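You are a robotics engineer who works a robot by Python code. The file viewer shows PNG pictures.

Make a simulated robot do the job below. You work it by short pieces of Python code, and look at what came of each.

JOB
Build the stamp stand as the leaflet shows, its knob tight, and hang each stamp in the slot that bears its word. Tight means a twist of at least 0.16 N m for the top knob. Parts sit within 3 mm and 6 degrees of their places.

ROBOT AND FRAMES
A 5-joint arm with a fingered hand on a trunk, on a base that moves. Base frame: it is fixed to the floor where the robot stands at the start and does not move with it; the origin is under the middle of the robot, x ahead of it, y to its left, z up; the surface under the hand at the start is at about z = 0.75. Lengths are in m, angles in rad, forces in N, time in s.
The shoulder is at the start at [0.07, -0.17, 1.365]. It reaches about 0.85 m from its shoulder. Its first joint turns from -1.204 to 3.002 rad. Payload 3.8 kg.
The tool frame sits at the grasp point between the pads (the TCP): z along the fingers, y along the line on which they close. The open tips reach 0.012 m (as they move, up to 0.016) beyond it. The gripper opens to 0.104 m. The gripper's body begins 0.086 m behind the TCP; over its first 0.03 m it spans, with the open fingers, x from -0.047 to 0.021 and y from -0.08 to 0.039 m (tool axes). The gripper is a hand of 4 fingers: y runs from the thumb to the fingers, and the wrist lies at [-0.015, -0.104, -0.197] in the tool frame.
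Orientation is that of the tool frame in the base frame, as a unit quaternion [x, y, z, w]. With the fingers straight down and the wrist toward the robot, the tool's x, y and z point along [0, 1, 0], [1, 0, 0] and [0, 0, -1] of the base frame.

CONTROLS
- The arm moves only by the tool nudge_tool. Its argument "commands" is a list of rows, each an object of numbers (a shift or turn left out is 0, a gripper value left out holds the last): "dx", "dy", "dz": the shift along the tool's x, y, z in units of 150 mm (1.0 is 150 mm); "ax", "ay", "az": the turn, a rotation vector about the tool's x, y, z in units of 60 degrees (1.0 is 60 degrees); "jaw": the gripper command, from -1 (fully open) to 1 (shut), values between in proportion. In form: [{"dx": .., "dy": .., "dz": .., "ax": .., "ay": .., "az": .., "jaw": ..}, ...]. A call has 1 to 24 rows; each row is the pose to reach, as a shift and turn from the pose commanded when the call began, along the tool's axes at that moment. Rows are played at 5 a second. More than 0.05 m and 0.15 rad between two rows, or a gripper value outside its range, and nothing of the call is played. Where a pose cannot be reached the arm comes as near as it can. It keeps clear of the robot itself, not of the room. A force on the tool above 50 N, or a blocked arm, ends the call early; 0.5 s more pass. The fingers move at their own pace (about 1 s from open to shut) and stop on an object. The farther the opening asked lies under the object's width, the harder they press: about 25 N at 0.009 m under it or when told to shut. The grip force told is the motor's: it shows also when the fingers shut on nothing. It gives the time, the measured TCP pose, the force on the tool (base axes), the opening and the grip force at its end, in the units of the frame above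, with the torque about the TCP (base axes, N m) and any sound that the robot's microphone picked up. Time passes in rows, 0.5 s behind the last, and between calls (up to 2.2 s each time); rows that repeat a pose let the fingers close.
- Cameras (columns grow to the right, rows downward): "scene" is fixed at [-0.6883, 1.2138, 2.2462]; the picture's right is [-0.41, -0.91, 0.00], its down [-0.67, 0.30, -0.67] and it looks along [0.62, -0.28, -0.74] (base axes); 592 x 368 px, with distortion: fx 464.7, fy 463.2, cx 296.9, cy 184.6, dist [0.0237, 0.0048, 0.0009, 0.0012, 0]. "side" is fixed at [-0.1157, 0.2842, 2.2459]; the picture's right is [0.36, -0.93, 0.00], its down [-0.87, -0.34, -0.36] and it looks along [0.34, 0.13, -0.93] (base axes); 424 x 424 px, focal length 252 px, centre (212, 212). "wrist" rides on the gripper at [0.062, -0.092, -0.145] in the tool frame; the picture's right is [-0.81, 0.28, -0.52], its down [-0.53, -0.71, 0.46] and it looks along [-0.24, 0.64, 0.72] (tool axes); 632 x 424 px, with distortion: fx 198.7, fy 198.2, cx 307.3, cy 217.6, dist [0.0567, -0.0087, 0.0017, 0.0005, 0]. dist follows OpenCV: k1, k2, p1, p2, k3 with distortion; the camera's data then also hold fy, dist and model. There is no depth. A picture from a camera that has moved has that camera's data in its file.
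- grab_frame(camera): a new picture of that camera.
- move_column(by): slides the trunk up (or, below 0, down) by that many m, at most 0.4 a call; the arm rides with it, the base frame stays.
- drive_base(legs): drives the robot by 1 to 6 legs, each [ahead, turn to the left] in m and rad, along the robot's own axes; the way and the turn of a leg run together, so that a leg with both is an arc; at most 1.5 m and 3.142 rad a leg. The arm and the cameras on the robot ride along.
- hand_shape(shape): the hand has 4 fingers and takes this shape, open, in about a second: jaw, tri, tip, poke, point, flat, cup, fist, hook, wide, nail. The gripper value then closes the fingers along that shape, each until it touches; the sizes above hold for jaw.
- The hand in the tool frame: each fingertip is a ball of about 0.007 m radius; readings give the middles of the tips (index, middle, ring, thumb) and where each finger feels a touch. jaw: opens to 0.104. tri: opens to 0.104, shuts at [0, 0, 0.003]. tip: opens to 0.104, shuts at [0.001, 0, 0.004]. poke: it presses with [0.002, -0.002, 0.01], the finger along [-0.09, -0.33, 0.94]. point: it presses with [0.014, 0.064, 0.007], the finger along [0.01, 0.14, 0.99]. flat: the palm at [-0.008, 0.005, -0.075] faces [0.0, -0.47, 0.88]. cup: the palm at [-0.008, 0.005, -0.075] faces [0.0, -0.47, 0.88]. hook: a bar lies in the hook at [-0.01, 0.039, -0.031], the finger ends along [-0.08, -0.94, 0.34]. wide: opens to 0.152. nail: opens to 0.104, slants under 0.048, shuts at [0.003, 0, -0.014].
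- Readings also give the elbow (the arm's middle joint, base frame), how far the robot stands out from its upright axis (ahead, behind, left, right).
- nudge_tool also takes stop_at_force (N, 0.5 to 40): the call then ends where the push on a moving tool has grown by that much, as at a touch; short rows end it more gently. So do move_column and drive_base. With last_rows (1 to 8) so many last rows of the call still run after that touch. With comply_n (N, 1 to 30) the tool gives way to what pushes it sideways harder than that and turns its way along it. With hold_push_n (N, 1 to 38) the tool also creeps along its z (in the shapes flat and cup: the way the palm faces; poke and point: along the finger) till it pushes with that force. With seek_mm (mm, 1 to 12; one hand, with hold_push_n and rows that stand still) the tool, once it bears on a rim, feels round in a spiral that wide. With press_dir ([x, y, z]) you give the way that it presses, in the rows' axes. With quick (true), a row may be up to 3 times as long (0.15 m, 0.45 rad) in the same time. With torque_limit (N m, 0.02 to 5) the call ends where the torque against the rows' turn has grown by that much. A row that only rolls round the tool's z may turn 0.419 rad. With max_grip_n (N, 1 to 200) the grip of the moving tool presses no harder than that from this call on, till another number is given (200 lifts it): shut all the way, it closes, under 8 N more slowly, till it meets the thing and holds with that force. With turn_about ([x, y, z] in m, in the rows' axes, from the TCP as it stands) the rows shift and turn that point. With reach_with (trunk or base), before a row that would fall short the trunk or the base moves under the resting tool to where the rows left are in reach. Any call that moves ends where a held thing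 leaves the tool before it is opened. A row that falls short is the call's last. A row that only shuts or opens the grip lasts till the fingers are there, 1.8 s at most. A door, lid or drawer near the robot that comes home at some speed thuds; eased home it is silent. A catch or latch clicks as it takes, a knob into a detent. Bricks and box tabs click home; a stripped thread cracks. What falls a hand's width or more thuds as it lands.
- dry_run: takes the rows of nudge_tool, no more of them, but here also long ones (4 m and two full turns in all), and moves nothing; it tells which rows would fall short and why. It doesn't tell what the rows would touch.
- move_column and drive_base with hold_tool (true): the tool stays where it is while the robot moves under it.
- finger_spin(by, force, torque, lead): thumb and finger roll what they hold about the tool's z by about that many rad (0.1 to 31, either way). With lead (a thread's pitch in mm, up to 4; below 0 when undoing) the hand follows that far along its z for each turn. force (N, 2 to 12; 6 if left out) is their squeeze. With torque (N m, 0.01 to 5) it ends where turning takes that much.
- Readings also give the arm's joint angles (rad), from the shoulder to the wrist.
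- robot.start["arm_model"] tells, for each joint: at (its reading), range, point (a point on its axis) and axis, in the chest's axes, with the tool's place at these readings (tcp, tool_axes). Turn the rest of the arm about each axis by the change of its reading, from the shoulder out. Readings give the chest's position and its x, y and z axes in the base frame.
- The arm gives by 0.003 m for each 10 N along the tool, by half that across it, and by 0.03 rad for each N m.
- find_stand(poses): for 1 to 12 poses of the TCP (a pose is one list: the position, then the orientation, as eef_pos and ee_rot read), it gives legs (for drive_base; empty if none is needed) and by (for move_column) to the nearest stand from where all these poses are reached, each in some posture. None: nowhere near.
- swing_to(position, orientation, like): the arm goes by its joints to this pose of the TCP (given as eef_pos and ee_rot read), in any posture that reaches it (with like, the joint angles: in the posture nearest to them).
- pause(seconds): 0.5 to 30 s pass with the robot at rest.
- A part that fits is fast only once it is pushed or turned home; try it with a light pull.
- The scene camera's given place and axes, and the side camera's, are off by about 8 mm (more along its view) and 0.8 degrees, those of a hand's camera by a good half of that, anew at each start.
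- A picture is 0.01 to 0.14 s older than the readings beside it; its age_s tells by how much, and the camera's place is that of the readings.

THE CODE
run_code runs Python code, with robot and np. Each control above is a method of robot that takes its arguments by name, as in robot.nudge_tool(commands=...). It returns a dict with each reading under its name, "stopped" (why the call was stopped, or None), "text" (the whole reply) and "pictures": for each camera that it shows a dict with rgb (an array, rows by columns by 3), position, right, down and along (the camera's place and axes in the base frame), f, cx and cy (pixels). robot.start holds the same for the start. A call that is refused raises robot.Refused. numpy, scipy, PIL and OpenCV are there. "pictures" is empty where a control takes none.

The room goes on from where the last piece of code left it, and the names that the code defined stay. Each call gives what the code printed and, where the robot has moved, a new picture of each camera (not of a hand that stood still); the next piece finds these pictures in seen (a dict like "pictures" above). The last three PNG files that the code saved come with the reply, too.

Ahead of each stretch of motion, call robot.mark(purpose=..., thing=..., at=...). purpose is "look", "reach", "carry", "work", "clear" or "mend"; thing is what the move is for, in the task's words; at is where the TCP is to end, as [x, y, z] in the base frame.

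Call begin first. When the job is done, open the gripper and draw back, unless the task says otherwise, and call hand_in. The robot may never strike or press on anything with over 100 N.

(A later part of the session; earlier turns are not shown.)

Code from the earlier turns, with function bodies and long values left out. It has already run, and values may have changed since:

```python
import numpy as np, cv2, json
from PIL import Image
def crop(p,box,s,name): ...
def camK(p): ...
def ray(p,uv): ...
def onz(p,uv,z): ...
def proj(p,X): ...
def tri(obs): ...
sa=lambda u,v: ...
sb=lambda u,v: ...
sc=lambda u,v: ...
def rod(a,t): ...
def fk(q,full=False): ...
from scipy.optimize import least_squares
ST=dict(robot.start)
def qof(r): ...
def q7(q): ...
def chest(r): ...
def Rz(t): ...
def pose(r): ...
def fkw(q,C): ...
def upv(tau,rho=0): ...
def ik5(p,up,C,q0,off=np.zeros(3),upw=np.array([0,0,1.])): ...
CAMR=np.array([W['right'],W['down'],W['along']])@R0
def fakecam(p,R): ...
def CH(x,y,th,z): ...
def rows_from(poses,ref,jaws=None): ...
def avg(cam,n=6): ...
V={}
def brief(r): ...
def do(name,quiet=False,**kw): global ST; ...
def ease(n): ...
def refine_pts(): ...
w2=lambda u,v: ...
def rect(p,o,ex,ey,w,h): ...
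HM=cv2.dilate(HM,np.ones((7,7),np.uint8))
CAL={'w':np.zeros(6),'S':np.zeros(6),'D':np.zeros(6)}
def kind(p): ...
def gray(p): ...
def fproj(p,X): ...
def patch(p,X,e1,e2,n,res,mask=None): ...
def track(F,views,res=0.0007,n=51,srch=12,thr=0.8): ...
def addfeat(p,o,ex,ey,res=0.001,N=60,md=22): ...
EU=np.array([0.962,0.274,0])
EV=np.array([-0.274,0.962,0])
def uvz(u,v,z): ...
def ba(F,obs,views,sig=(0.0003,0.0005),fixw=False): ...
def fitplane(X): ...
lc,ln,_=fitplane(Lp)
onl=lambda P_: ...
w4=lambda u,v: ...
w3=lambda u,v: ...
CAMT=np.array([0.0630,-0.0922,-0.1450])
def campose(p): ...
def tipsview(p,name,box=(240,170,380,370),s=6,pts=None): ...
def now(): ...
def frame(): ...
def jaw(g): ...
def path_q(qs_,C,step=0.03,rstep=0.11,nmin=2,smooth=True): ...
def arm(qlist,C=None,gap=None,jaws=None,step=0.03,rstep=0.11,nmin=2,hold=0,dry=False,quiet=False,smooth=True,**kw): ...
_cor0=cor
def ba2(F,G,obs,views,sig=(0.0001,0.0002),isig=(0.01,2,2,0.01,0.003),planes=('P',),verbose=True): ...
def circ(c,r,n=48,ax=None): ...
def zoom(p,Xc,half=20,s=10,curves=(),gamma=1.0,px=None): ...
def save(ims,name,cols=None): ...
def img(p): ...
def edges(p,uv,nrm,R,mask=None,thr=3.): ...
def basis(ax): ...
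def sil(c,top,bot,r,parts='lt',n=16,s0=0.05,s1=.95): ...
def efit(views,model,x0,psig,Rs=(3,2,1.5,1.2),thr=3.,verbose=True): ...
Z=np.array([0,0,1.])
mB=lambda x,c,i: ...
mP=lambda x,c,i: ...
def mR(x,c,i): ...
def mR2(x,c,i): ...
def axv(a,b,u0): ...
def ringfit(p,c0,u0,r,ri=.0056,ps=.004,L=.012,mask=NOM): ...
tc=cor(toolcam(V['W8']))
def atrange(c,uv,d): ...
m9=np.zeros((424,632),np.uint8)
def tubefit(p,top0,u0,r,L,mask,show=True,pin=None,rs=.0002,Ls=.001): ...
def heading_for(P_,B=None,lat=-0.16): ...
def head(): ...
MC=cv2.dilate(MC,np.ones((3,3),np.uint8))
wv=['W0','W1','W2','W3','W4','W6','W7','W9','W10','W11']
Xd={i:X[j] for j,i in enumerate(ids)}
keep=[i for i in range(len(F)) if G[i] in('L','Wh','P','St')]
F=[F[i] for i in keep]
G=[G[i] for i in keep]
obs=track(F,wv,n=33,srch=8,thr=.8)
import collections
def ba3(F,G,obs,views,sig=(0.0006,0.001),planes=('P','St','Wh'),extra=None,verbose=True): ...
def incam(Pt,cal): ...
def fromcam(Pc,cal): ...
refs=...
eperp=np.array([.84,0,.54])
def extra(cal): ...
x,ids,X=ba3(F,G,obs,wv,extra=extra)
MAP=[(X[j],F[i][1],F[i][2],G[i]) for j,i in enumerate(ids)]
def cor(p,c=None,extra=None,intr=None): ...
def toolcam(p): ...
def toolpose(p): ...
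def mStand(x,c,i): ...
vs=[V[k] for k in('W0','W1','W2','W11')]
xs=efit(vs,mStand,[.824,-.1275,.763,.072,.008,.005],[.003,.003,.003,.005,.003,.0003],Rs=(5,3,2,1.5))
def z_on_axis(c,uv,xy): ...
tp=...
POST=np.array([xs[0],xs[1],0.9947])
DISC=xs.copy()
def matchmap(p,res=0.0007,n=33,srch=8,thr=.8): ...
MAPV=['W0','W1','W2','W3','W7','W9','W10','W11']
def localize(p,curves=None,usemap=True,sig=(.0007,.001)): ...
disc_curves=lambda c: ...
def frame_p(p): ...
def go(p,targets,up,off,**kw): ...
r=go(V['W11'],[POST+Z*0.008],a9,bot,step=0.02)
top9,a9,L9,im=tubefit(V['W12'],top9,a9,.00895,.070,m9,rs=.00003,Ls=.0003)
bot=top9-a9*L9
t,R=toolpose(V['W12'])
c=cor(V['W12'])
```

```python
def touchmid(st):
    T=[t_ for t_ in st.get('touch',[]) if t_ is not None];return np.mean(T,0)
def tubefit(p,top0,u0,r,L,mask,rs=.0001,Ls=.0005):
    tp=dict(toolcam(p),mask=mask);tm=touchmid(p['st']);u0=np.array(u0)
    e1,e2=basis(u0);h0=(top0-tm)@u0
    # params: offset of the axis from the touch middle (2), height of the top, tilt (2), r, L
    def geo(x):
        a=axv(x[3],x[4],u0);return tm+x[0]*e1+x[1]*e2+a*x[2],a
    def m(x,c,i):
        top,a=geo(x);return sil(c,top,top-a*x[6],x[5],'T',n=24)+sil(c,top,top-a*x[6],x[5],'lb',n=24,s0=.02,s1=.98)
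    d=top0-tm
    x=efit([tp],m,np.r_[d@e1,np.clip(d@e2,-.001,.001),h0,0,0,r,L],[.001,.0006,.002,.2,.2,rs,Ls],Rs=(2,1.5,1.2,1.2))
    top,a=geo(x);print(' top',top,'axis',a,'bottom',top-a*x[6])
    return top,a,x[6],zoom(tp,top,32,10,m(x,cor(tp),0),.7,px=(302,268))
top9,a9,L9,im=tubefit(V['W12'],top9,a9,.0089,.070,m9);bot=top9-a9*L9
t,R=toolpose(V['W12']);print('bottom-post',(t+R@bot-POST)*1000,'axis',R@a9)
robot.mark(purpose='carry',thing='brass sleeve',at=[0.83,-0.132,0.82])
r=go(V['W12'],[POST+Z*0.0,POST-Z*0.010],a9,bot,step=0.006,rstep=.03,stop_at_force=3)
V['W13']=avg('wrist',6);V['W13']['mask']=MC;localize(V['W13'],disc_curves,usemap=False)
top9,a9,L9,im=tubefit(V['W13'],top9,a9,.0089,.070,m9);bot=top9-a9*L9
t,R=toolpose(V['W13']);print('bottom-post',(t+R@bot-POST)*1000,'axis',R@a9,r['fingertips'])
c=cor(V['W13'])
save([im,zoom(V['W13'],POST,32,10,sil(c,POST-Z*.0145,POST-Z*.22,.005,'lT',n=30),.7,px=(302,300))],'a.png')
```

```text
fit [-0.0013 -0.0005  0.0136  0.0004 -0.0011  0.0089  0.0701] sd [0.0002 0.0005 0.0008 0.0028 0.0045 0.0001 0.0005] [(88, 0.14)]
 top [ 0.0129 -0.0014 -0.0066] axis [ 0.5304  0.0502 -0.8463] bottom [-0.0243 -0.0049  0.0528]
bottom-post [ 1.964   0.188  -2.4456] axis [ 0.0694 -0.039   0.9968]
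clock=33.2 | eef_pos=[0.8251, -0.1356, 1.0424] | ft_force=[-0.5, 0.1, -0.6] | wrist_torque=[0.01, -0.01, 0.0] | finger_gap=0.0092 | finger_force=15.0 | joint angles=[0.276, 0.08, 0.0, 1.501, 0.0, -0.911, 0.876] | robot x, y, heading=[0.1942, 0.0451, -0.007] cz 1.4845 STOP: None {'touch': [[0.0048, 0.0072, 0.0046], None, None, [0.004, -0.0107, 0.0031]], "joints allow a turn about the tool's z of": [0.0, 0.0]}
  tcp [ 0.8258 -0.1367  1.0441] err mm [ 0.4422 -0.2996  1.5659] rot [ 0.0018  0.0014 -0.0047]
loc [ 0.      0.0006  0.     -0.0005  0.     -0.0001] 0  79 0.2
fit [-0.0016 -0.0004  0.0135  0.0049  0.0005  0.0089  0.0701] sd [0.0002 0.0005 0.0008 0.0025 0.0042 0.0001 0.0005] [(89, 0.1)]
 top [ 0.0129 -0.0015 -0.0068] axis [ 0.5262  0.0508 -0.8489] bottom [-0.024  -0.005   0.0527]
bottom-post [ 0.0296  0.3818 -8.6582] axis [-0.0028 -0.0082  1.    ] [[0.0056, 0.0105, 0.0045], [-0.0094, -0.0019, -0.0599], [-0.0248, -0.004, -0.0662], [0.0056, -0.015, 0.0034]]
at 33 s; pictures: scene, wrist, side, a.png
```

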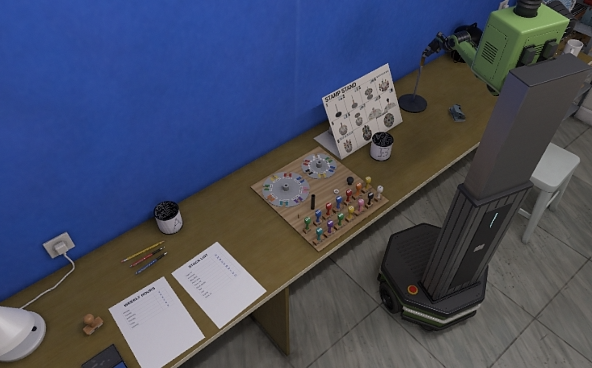

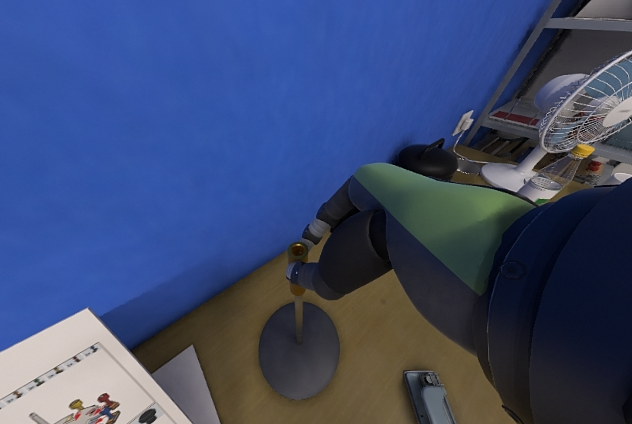

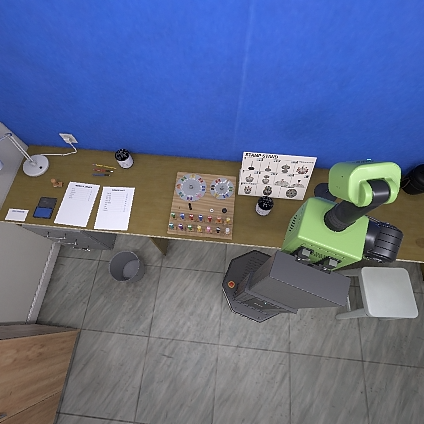

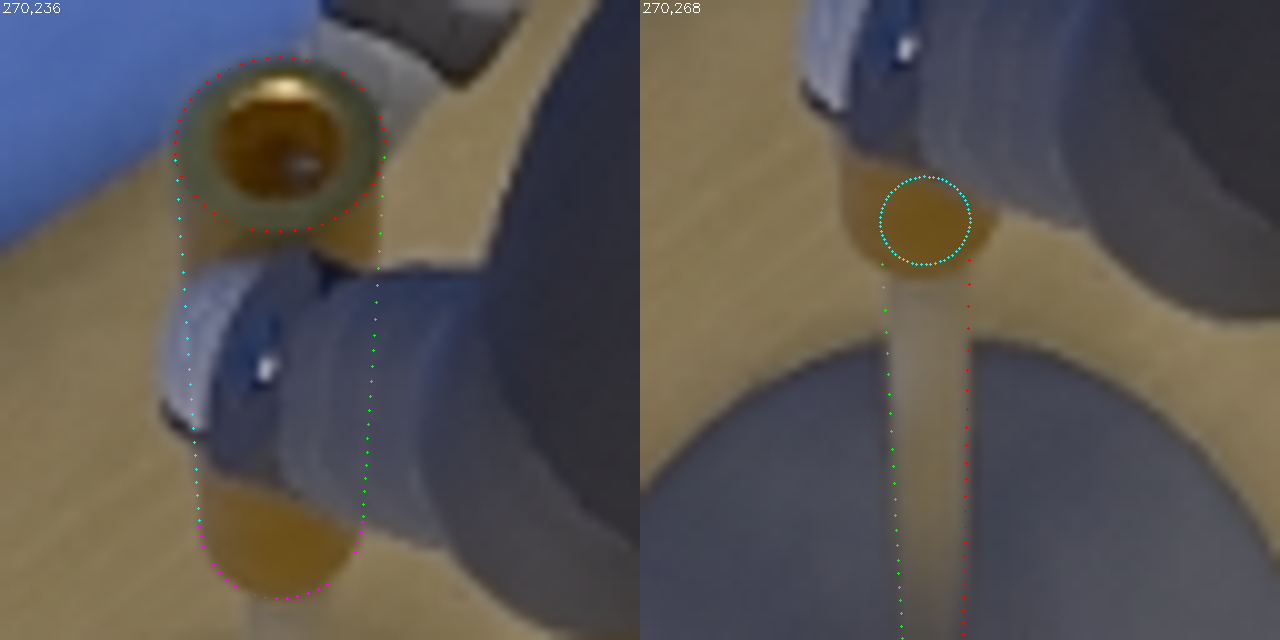

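```python
r=do('move_column',by=-0.228,stop_at_force=4)
V['W14']=avg('wrist',6);V['W14']['mask']=MC
t,R=toolpose(V['W14']);print('bottom',t+R@bot,r['fingertips'])
c=cor(V['W14'])
save([zoom(V['W14'],POST,100,4,disc_curves(c)+sil(c,POST-Z*.0145,POST-Z*.16,.005,'l',n=30),.7,px=(302,250))],'a.png')
```

```text
clock=37.5 | eef_pos=[0.826, -0.1351, 1.0115] | ft_force=[2.5, 2.0, -2.1] | wrist_torque=[-0.01, -0.01, -0.01] | finger_gap=0.0079 | finger_force=14.7 | joint angles=[0.276, 0.079, 0.0, 1.499, 0.0, -0.911, 0.876] | robot x, y, heading=[0.1942, 0.0451, -0.007] cz 1.4539 STOP: the force on the tool changed by as much as was asked; the commanded pose is now the measured one {'touch': [[0.0011, 0.0074, 0.0058], None, None, [0.0001, -0.0104, 0.0025]]}
bottom [ 0.8294 -0.1288  0.9536] [[0.0012, 0.0099, 0.0052], [-0.0094, -0.0019, -0.0599], [-0.0248, -0.004, -0.0662], [0.0006, -0.0156, 0.0024]]
at 37 s; pictures: scene, wrist, side, a.png
```

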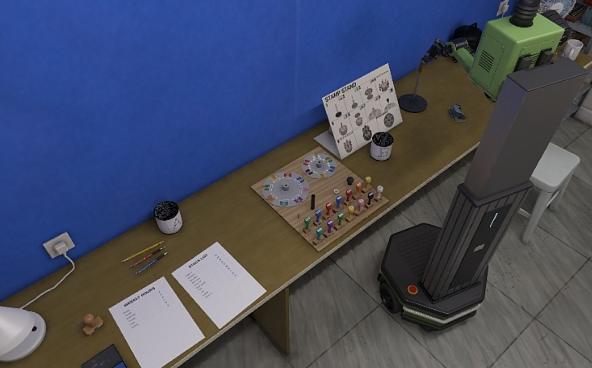

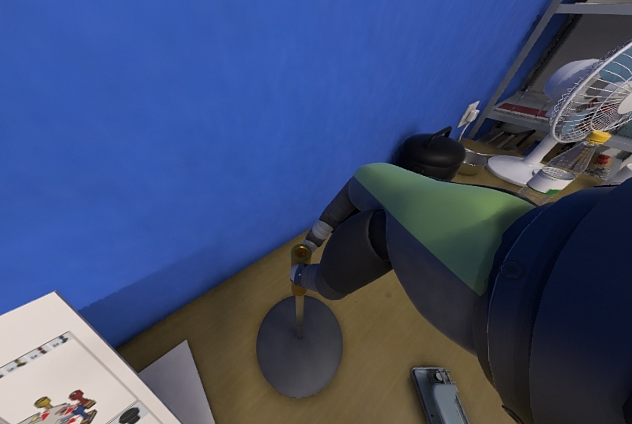

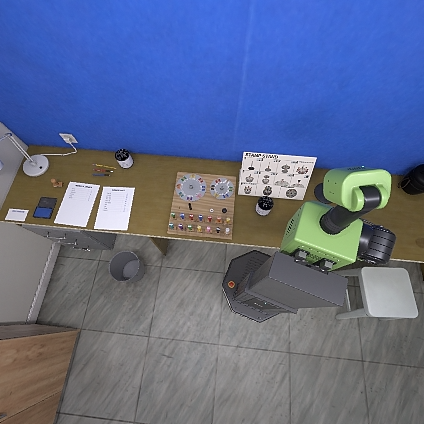

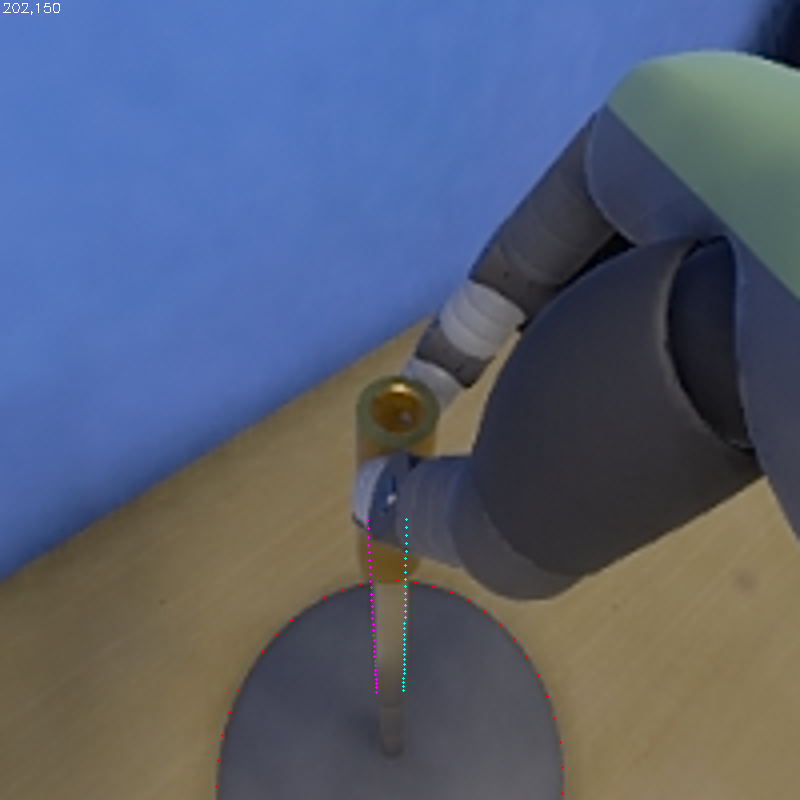

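```python
localize(V['W14'],disc_curves,usemap=False)
top9,a9b,L9,im=tubefit(V['W14'],atrange(tc,(301.4,252.5),.176),a9,.0089,.070,m9)
t,R=toolpose(V['W14']);tm=touchmid(ST);pin=top9-a9b*((top9-tm)@a9b);Pw=t+R@pin
print('pinch-post',(Pw-POST)*1000,'bottom',(t+R@(top9-a9b*L9)-POST)*1000)
up=R.T@Z
r=go(V['W14'],[np.r_[POST[:2]+0.0007*np.array([.7,.7]),Pw[2]-0.004],np.r_[POST[:2]+0.0007*np.array([.7,.7]),Pw[2]-0.02]],up,pin,step=0.007,hold=2)
print(r['fingertips'])
```

```text
loc [-0.0002  0.0004 -0.0006 -0.0005 -0.0001  0.0001] 0  74 0.2
fit [-0.0019 -0.0009  0.0141  0.0302 -0.0185  0.0089  0.0701] sd [0.0001 0.0005 0.0008 0.0024 0.0043 0.0001 0.0005] [(84, 0.1)]
 top [ 0.0093 -0.002  -0.0071] axis [ 0.5006  0.0323 -0.865 ] bottom [-0.0258 -0.0042  0.0535]
pinch-post [-1.777  -1.5309 13.3342] bottom [  0.2275  -0.3191 -42.6019]
clock=38.7 | eef_pos=[0.8279, -0.1327, 0.9917] | ft_force=[-0.1, 0.2, -0.7] | wrist_torque=[0.04, 0.03, -0.03] | finger_gap=0.0078 | finger_force=15.0 | joint angles=[0.278, 0.073, 0.0, 1.428, 0.0, -0.834, 0.869] | robot x, y, heading=[0.1942, 0.0451, -0.007] cz 1.4545 STOP: None {'mean force': [-0.27, 0.11, -1.4], 'touch': [[0.0012, 0.0062, 0.0035], None, None, [-0.0002, -0.01, 0.0034]], "joints allow a turn about the tool's z of": [0.0, 0.0]}
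  tcp [ 0.8273 -0.1335  0.9933] err mm [-0.5791  0.482   2.1176] rot [ 0.0027 -0.0046 -0.0011]
[[0.0012, 0.0099, 0.0052], [-0.0094, -0.0019, -0.0599], [-0.0248, -0.004, -0.0662], [0.0001, -0.0155, 0.0028]]
at 39 s; pictures: scene, wrist, side
```

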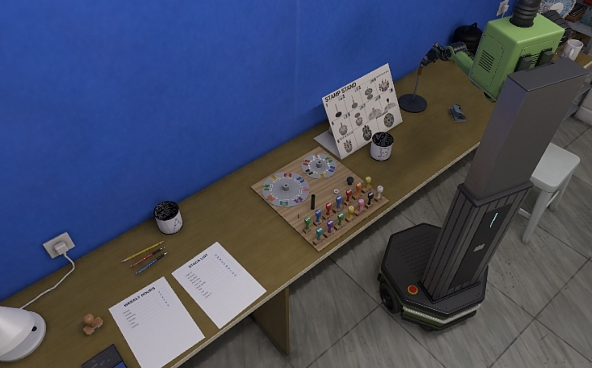

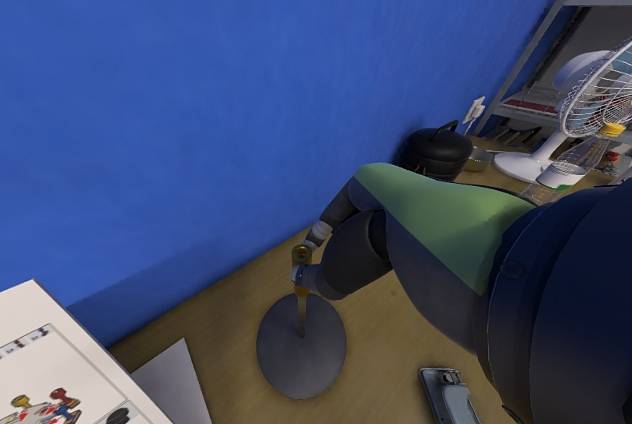

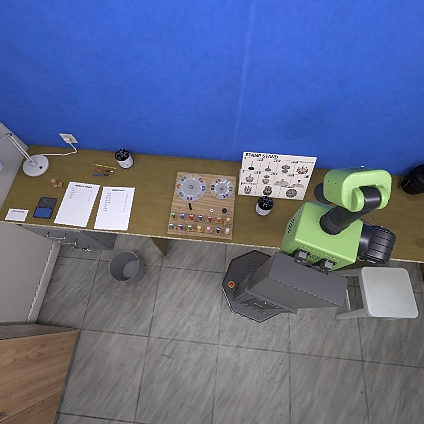

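```python
r=do('move_column',by=-0.177,stop_at_force=5)
V['W15']=avg('wrist',6);V['W15']['mask']=MC
t,R=toolpose(V['W15']);print('bottom',t+R@(top9-a9b*L9),r['fingertips'])
c=cor(V['W15'])
save([zoom(V['W15'],POST,100,4,disc_curves(c)+sil(c,POST-Z*.0145,POST-Z*.16,.005,'l',n=30),.7,px=(302,220))],'a.png')
```

```text
clock=49.3 | eef_pos=[0.8282, -0.134, 0.8275] | ft_force=[0.5, -0.4, 0.7] | wrist_torque=[0.0, 0.0, 0.02] | finger_gap=0.0082 | finger_force=15.2 | joint angles=[0.276, 0.075, 0.0, 1.431, 0.0, -0.831, 0.871] | robot x, y, heading=[0.1942, 0.0451, -0.007] cz 1.2869 STOP: the force on the tool changed by as much as was asked; the commanded pose is now the measured one {'touch': [[0.0008, 0.0059, 0.0043], None, None, [0.0014, -0.0101, 0.0031]]}
bottom [ 0.8323 -0.1286  0.7692] [[0.0003, 0.0098, 0.0043], [-0.0094, -0.0019, -0.0599], [-0.0248, -0.004, -0.0662], [0.0015, -0.0148, 0.0035]]
at 49 s; pictures: scene, wrist, side, a.png
```

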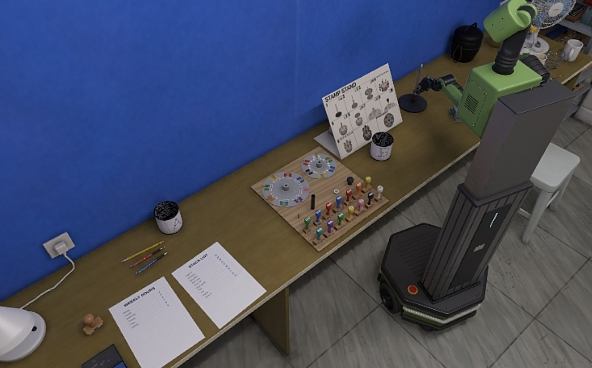

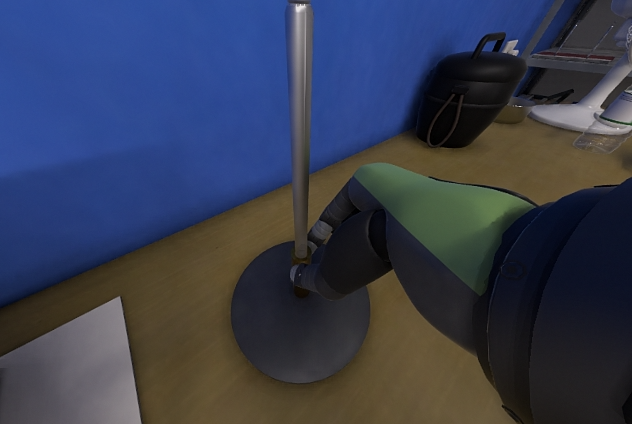

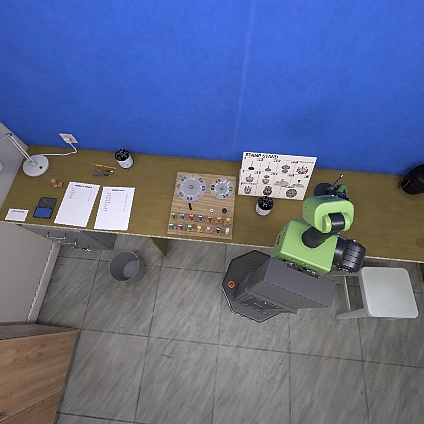

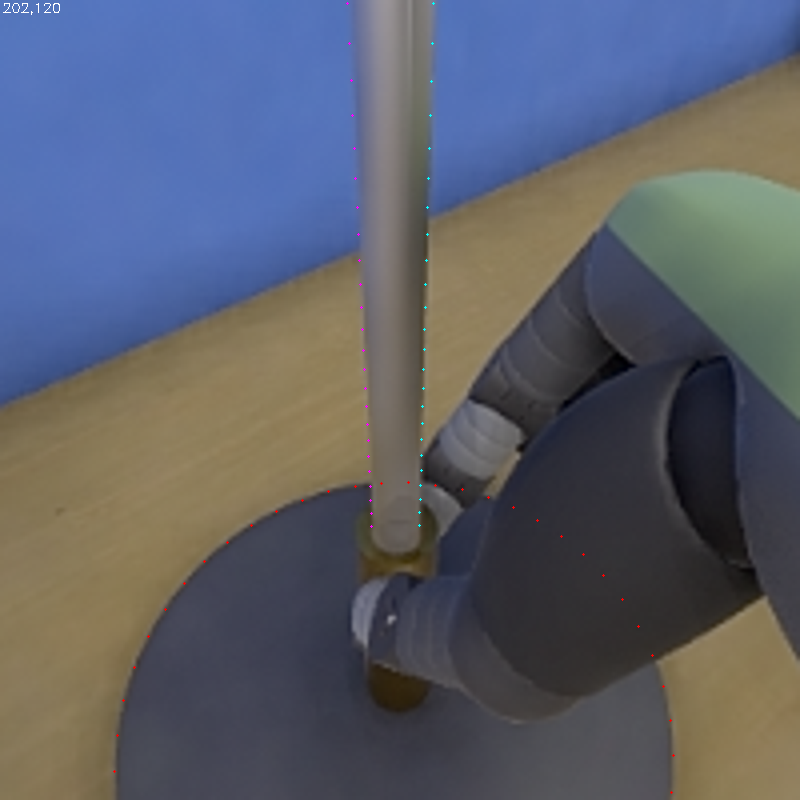

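```python
def plan(p,targets,up,off,C=None):
    C=frame_p(p) if C is None else C
    q=qof(ST);t,R=toolpose(p);R_m=fkw(q,C)[1];upw=R_m@R.T@Z;ql=[];offw=(R-R_m)@off
    for i,T in enumerate(targets):
        u=up[i] if isinstance(up,list) else up
        q,e=ik5(np.array(T)-offw,u,C,q,off,upw);ql.append(q)
        if e>1e-4: print('IK miss',i,e,q)
    return C,ql
def run(C,segs,dry=False,quiet=False,**kw):
    "segs: (joint waypoints, gap or None or 'shut', step) or ('wait', n, gap)"
    q=qof(ST);qq=[];jj=[];cur=q
    J=lambda g:None if g is None else(1.0 if g=='shut' else jaw(g))
    for sg in segs:
        if isinstance(sg[0],str): qq+=[cur]*sg[1];jj+=[J(sg[2])]*sg[1]
        else:
            pth=path_q([cur]+list(sg[0]),C,sg[2],sg[3] if len(sg)>3 else .11,1);qq+=pth;jj+=[J(sg[1])]*len(pth);cur=pth[-1]
    rows=rows_from([fkw(a,C) for a in qq],fkw(q,C),jj)
    assert len(rows)<=24,len(rows)
    d=robot.dry_run(commands=rows)
    if dry or 'every row is in reach' not in d['text']: print(len(rows),d['text'].split('\n')[0]); return None
    r=do('nudge_tool',quiet=quiet,commands=rows,**kw)
    t,R=now();pg,Rg=fkw(qq[-1],C)
    if not quiet: print('  rows',len(rows),'tcp',t,'err mm',(t-pg)*1000)
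    return r
def snap(name,mask=None,n=6,loc=None,usemap=False):
    V[name]=avg('wrist',n);V[name]['mask']=HU if mask is None else mask
    if loc is not None or usemap: localize(V[name],loc,usemap=usemap)
    return V[name]
HU=np.maximum(np.maximum(HM,MC),V['W6']['mask']);cv2.fillPoly(HU,[np.array([(268,345),(284,270),(300,225),(330,225),(330,300)])],1)
def inbase(x,y,z): C=chest(ST);return C[0]*[1,1,0]+Rz(head())@[x,y,z]
def brief(r):
    s=' '.join(f"{n}={r[k]}" for n,k in [('t','clock'),('p','eef_pos'),('F','ft_force'),('Fm','mean force'),('T','wrist_torque'),('gap','finger_gap'),('grip','finger_force'),('xyh','robot x, y, heading'),('touch','touch')] if k in r)
    std={'clock','eef_pos','ft_force','mean force','wrist_torque','finger_gap','finger_force','joint angles','robot x, y, heading','touch','stopped','text','ee_rot','shape','fingertips','elbow','trunk travel left (down, up)','stands out','chest position','chest axes','pictures',"joints allow a turn about the tool's z of"}
    ex={k:v for k,v in r.items() if k not in std}
    print(s,'q',qof(r),'cz',r['chest position'][2],('STOP: '+r['stopped']) if r['stopped'] else '',ex if ex else '')
# big wheel from the earlier views
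def mHub(x,c,i): return sil(c,x[:3],np.r_[x[:2],x[4]],x[3],'ltb',n=14)
c3=cor(V['W3']);hb=onz(c3,w3(660,396),.790);hs=onz(c3,w3(967,438),.790);print(hb,hs)
def mWheel(x,c,i): return [circ(np.r_[x[:2],x[2]],x[3],90)]
xw=efit([V['W3'],V['W4'],V['W9'],V['W10']],mWheel,[hb[0],hb[1],.7665,.1],[.005,.005,.001,.005],Rs=(4,3,2,1.5))
xh=efit([V['W3']],mHub,[xw[0],xw[1],.790,.013,xw[2]],[.001,.001,.005,.002,.001])
t,R=toolpose(V['W15']);pin=touchmid(ST);Pw=t+R@pin;up=R.T@Z
C,ql=plan(V['W15'],[Pw+[-.035,-.018,.012],inbase(.47,-.165,.94)],[up,upv(26)],pin)
robot.mark(purpose='clear',thing='brass sleeve',at=[float(v) for v in inbase(.47,-.165,.94)])
r=run(C,[('wait',1,.05),(ql,.05,.025)])
snap('W16')
save([zoom(V['W3'],xw[:3],60,6,mWheel(xw,0,0)+mHub(xh,c3,0),.8),zoom(V['W16'],POST-Z*.15,60,6,disc_curves(cor(V['W16']))+[circ(np.r_[POST[:2],.8323],.009)],.8)],'a.png')
```

```text
[0.5402 0.7004 0.79  ] [0.6075 0.5127 0.79  ]
fit [0.54   0.705  0.7666 0.1013] sd [0.0001 0.0002 0.0002 0.0001] [(87, 0.13), (48, 0.21), (25, 0.09), (28, 0.18)]
fit [0.5399 0.7045 0.7823 0.0125 0.7662] sd [0.0002 0.0011 0.001  0.0001 0.0009] [(55, 0.07)]
t=52.8 p=[0.6636, -0.1233, 0.941] F=[-0.6, -0.1, 0.3] T=[-0.03, 0.03, 0.01] gap=0.0503 grip=0.1 xyh=[0.1942, 0.0451, -0.007] q [-0.01   0.101  2.299 -1.525  0.826] cz 1.2869  
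  rows 10 tcp [ 0.662  -0.1238  0.9412] err mm [ 0.7812 -0.3246 -1.6705]
at 53 s; pictures: scene, wrist, side, a.png
```

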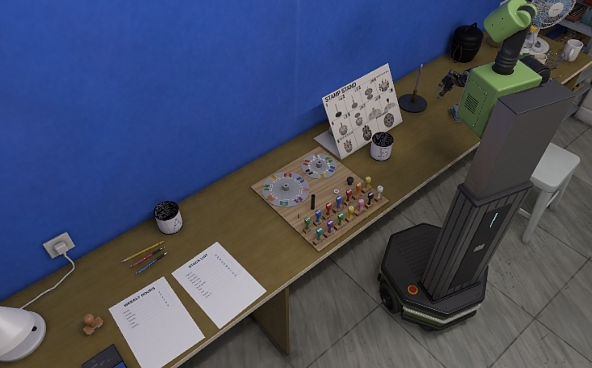

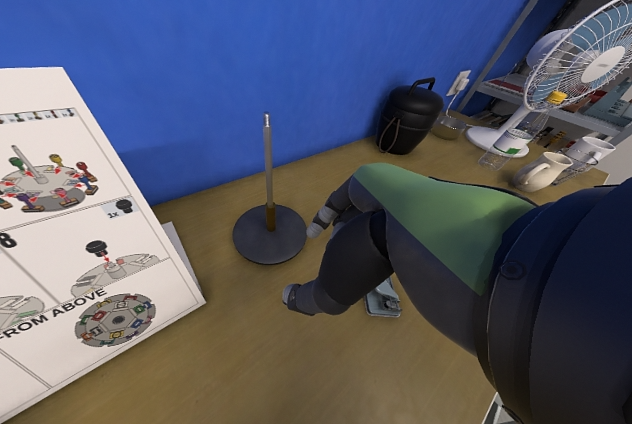

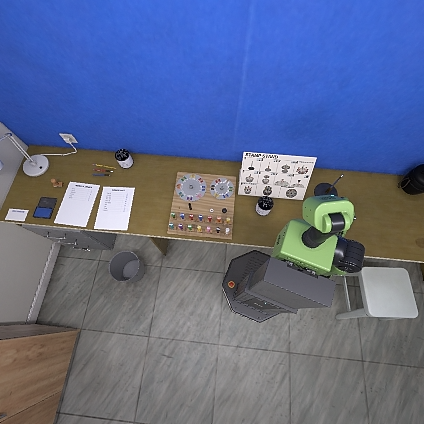

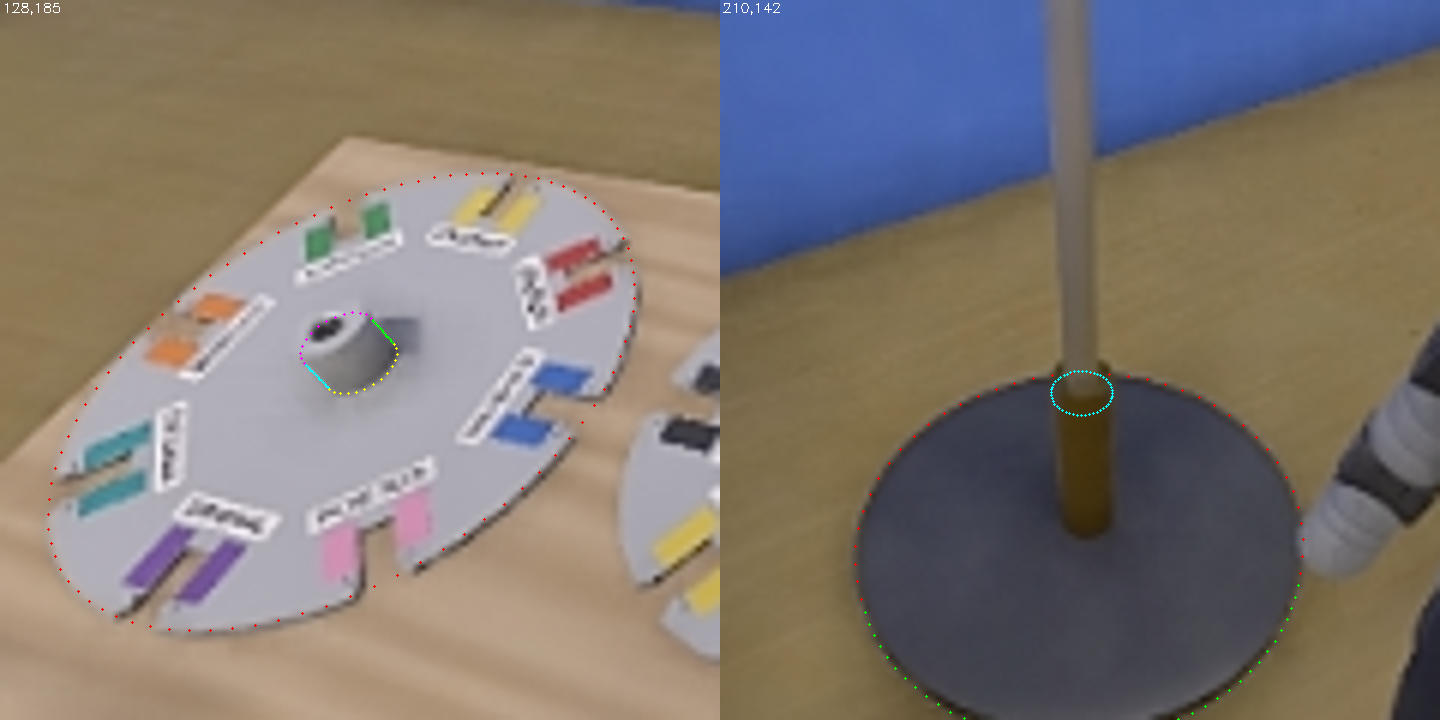

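```python
localize(V['W16'],disc_curves,usemap=True)
c=cor(V['W16'])
m=lambda x,c,i:sil(c,np.r_[x[:2],x[2]],np.r_[x[:2],x[3]],x[4],'lnb',n=14)
xx_=efit([V['W16']],m,[*POST[:2],.838,.763,.009],[.0005,.0005,.004,.004,.0003])
save([zoom(V['W16'],np.r_[POST[:2],.80],25,14,m(xx_,c,0)+[circ(np.r_[POST[:2],.7623],.009)],.6),zoom(V['W16'],POST-Z*.01,25,14,[circ(POST,.004),circ(POST-Z*.0145,.005)],.8)],'a.png')
WB=np.array([0.540,0.7048,0.7666])
th,xx=heading_for(WB,lat=-0.16);print(th,xx)
```

```text
loc [-0.      0.0001 -0.0007  0.0001  0.0008 -0.    ] 34 0.05 59 0.06
fit [ 0.8285 -0.1298  0.839   0.7678  0.008 ] sd [0.0005 0.0002 0.0007 0.0008 0.0001] [(52, 0.12)]
1.3014690862780787 0.7252172708919721
at 53 s; pictures: a.png
```

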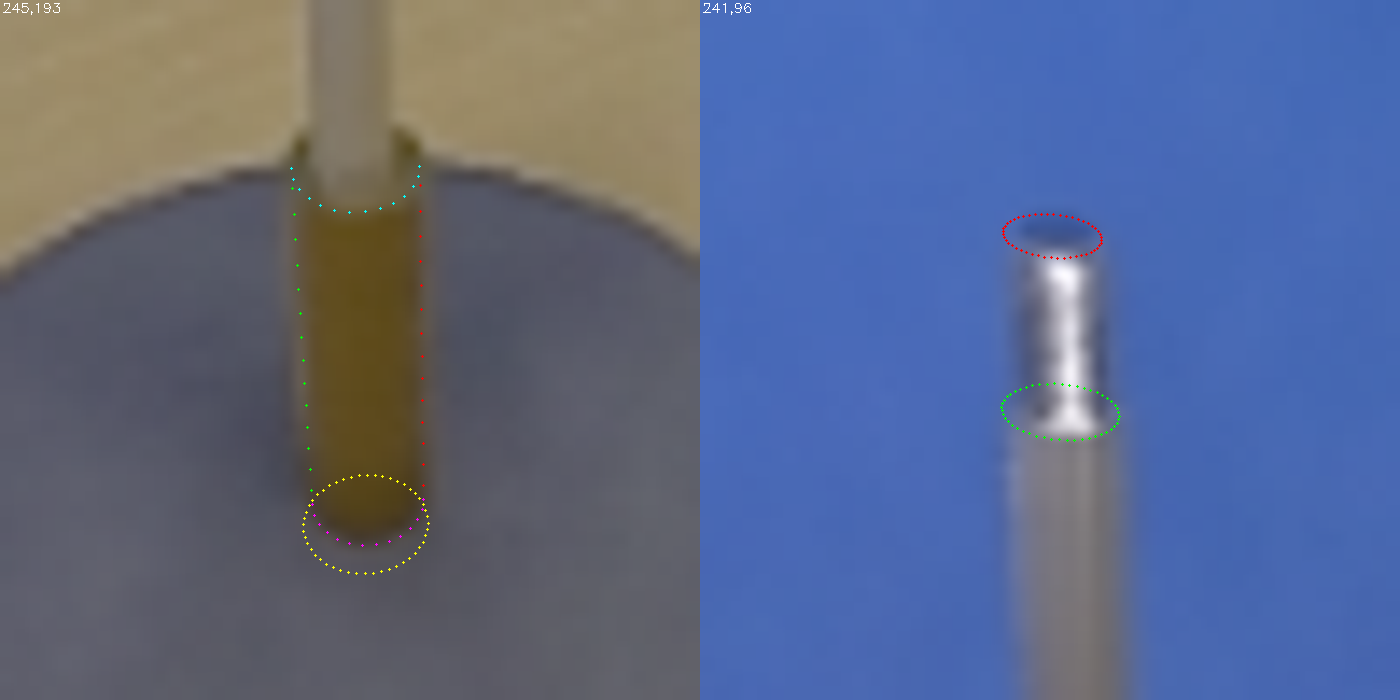

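```python
save([zoom(V[k],np.r_[POST[:2],.765],10,24,[circ(np.r_[POST[:2],.7623],.005,24),circ(np.r_[POST[:2],.7685],.005,24)],.5) for k in('W0','W1','W12')],'a.png')
```

```text
at 53 s; pictures: a.png
```

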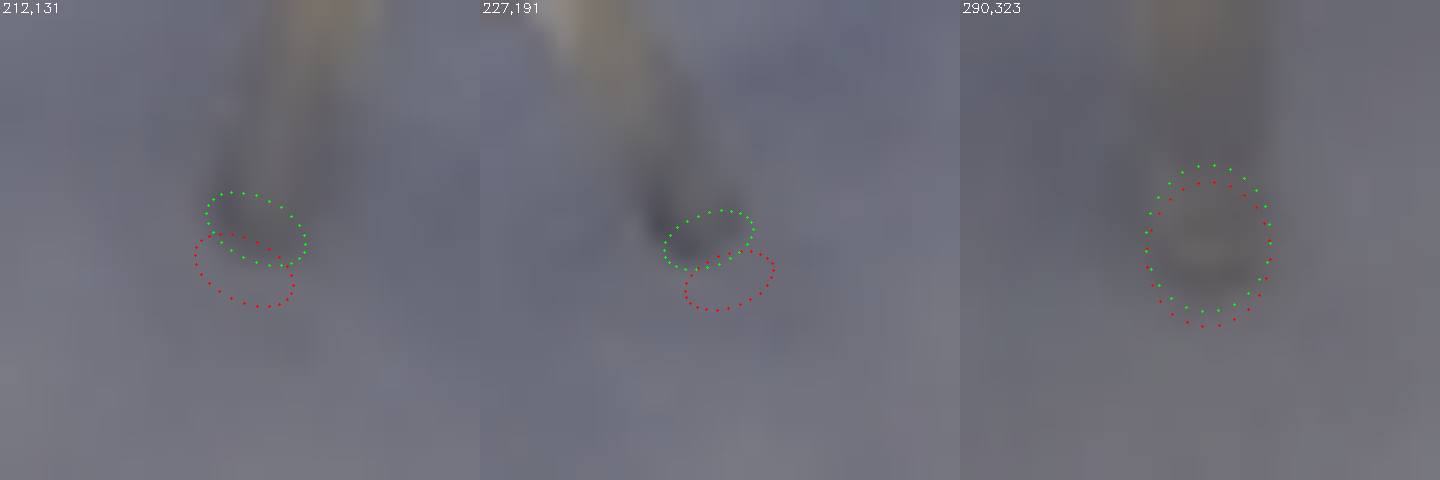

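```python
robot.mark(purpose='reach',thing='big wheel',at=[0.540,0.705,0.78])
r=do('drive_base',legs=[[0.0,float(th-head())]])
snap('W17',mask=V['W6']['mask'])
r=do('hand_shape',shape='tri');print(r['fingertips'])
snap('W18',mask=HM)
crop(V['W17'],(150,130,400,330),5,'a.png')
```

```text
t=56.3 p=[0.475, 0.4599, 0.9407] F=[0.2, -0.1, 0.0] T=[-0.04, 0.01, -0.02] gap=0.0503 grip=0.1 xyh=[0.1911, 0.0491, 1.313] q [-0.012  0.099  2.297 -1.524  0.826] cz 1.2869  
t=57.2 p=[0.4748, 0.46, 0.9406] F=[0.8, -0.7, -0.2] T=[-0.01, 0.0, -0.03] gap=0.0996 grip=0.0 xyh=[0.1911, 0.0491, 1.313] q [-0.012  0.099  2.297 -1.524  0.826] cz 1.2869  
[[0.0088, 0.0577, 0.0028], [-0.0086, 0.0532, 0.0038], [-0.0246, -0.007, -0.0566], [0.0001, -0.0587, 0.0022]]
at 57 s; pictures: scene, wrist, side, a.png
```

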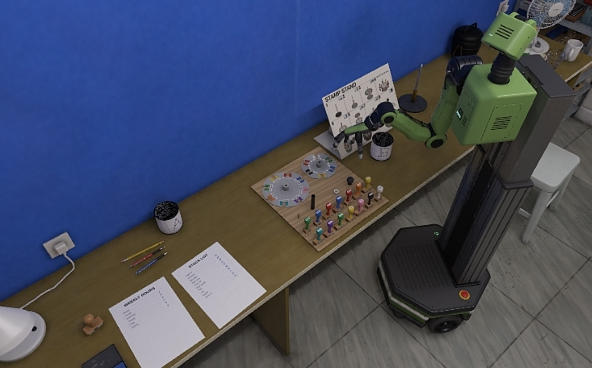

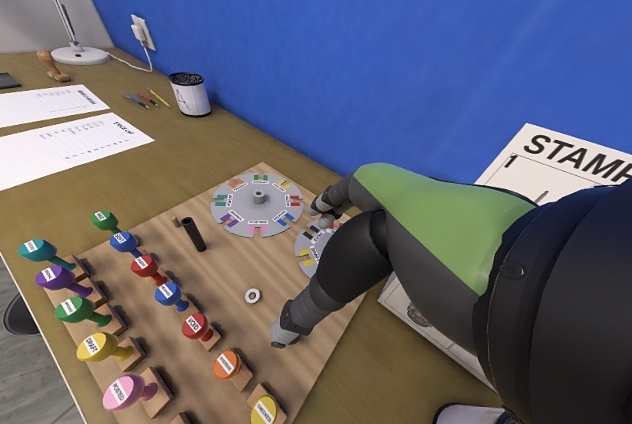

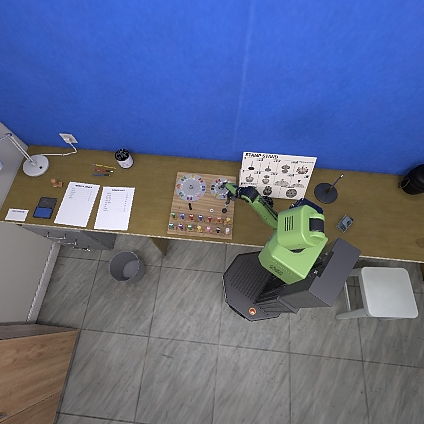

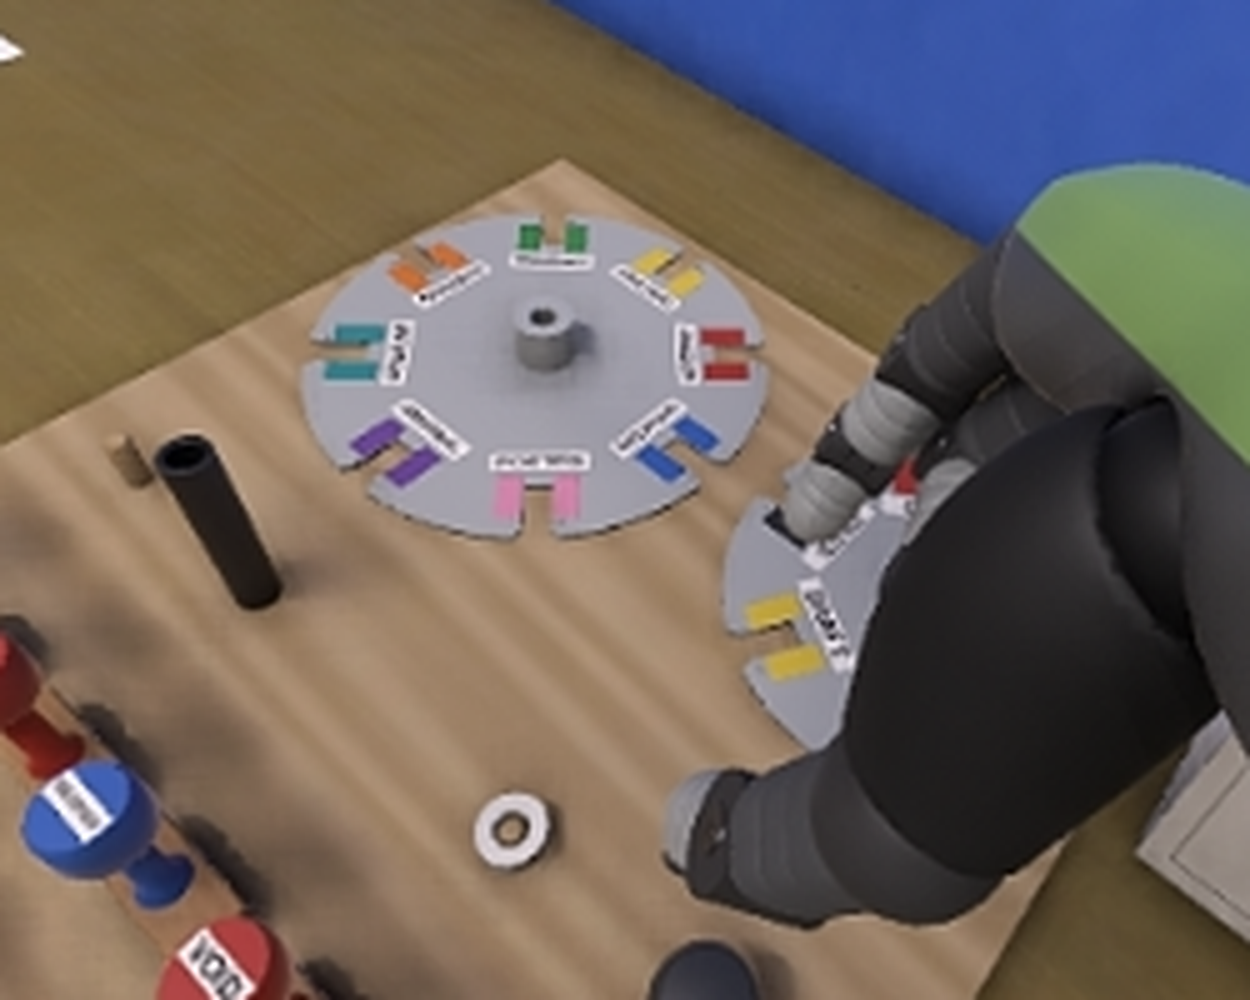

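```python
localize(V['W17'],None,usemap=True);localize(V['W18'],None,usemap=True)
xh=efit([V['W3'],V['W17']],mHub,[0.540,0.7048,.789,.0125,.7666],[.002,.002,.003,.001,.001],Rs=(1.5,1.2,1.2))
PT3=np.array([0.0,-0.001,0.004])
C,ql=plan(V['W18'],[np.r_[xh[:2],0.835]],upv(25),PT3)
print(ql)
r=run(C,[(ql,.05,.03)])
print(r['fingertips'])
p=snap('W19',usemap=True)
save([zoom(p,xh[:3],110,5,mHub(xh,cor(p),0)+mWheel(xw,0,0),.9)],'a.png')
```

```text
loc [ 0.001   0.0004 -0.0007  0.0006  0.0007  0.0009] 27 0.06 0 
loc [ 0.001   0.0004 -0.0006  0.0006  0.0007  0.001 ] 27 0.06 0 
fit [0.5401 0.7056 0.7883 0.0127 0.7654] sd [0.0002 0.0007 0.0008 0.0001 0.0007] [(51, 0.11), (51, 0.16)]
[array([ 0.6594,  0.0427,  0.9208, -0.8215,  0.7097])]
t=59.7 p=[0.541, 0.7059, 0.837] F=[-0.5, -0.1, -0.6] T=[-0.02, -0.02, -0.02] gap=0.0503 grip=0.0 xyh=[0.1911, 0.049, 1.313] q [ 0.66   0.042  0.922 -0.824  0.709] cz 1.2869  
  rows 10 tcp [0.5413 0.7046 0.8383] err mm [-0.6357 -0.3599 -0.2874]
[[0.0093, 0.0324, 0.004], [-0.0091, 0.0326, 0.0036], [-0.0246, -0.007, -0.0566], [0.0, -0.034, 0.0024]]
loc [-0.0002 -0.0005  0.0002  0.0009 -0.0011  0.0001] 20 0.14 0
at 60 s; pictures: scene, wrist, side, a.png
```

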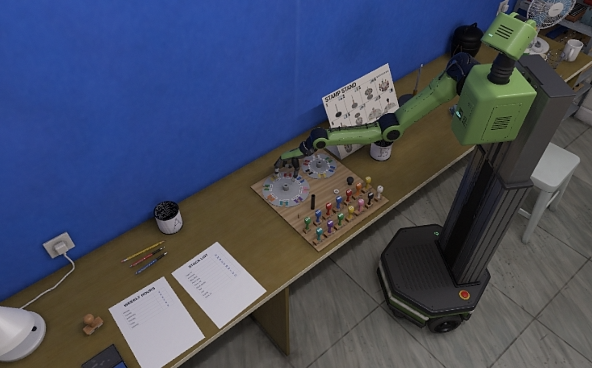

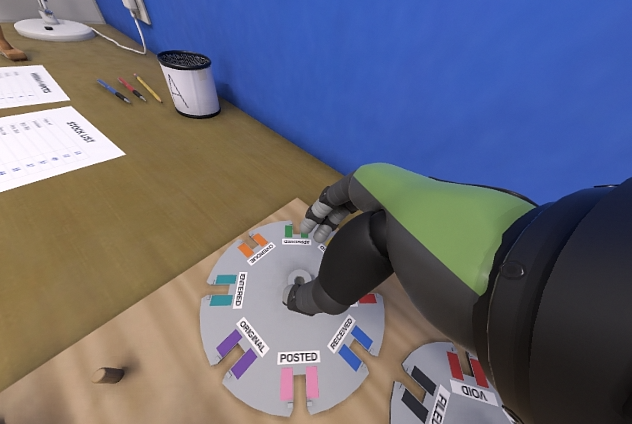

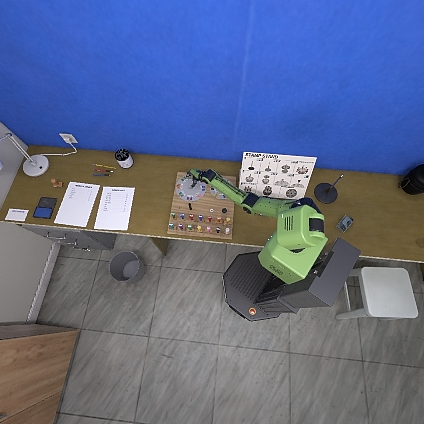

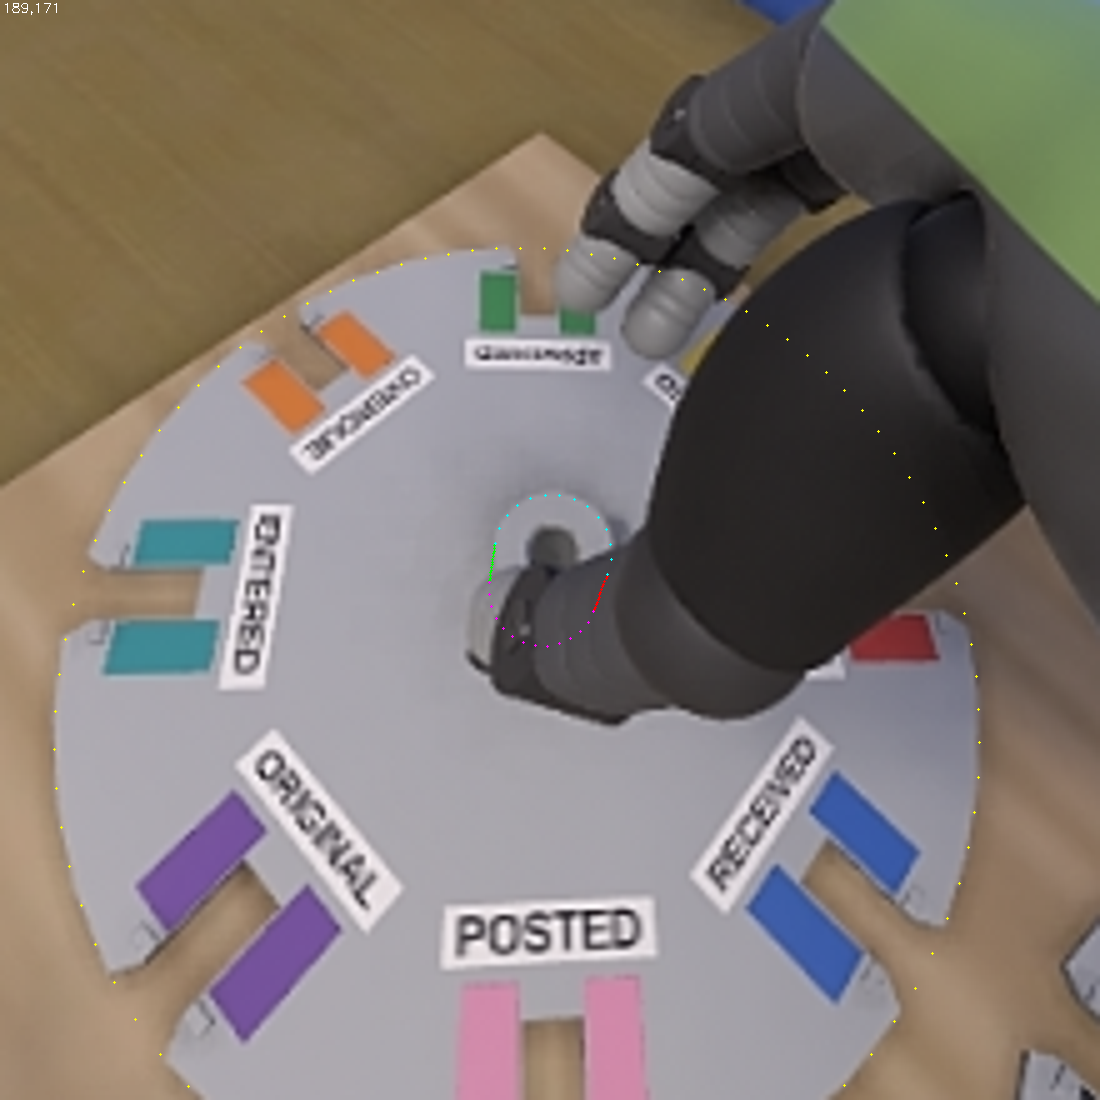

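```python
p=V['W19'];c=cor(p)
xw=efit([p],mWheel,[0.540,0.7052,.7666,.1013],[.002,.002,.0005,.0005],Rs=(2,1.5))
im=rect(c,np.r_[xw[:2],xw[2]]+EU*.11+EV*.11,-EV*.22,-EU*.22,1100,1100)
for r_ in (.07,.08,.09,.1): cv2.circle(im,(550,550),int(r_*5000),(255,0,0),1)
Image.fromarray(im).save('a.png')
t,R=toolpose(p);print('pinch-hub',(t+R@PT3-np.r_[xw[:2],.7883])*1000)
```

```text
fit [0.54   0.7053 0.7666 0.1014] sd [0.0002 0.0001 0.0005 0.0002] [(64, 0.15)]
pinch-hub [-0.5834  0.6991 46.5854]
at 60 s; pictures: a.png
```

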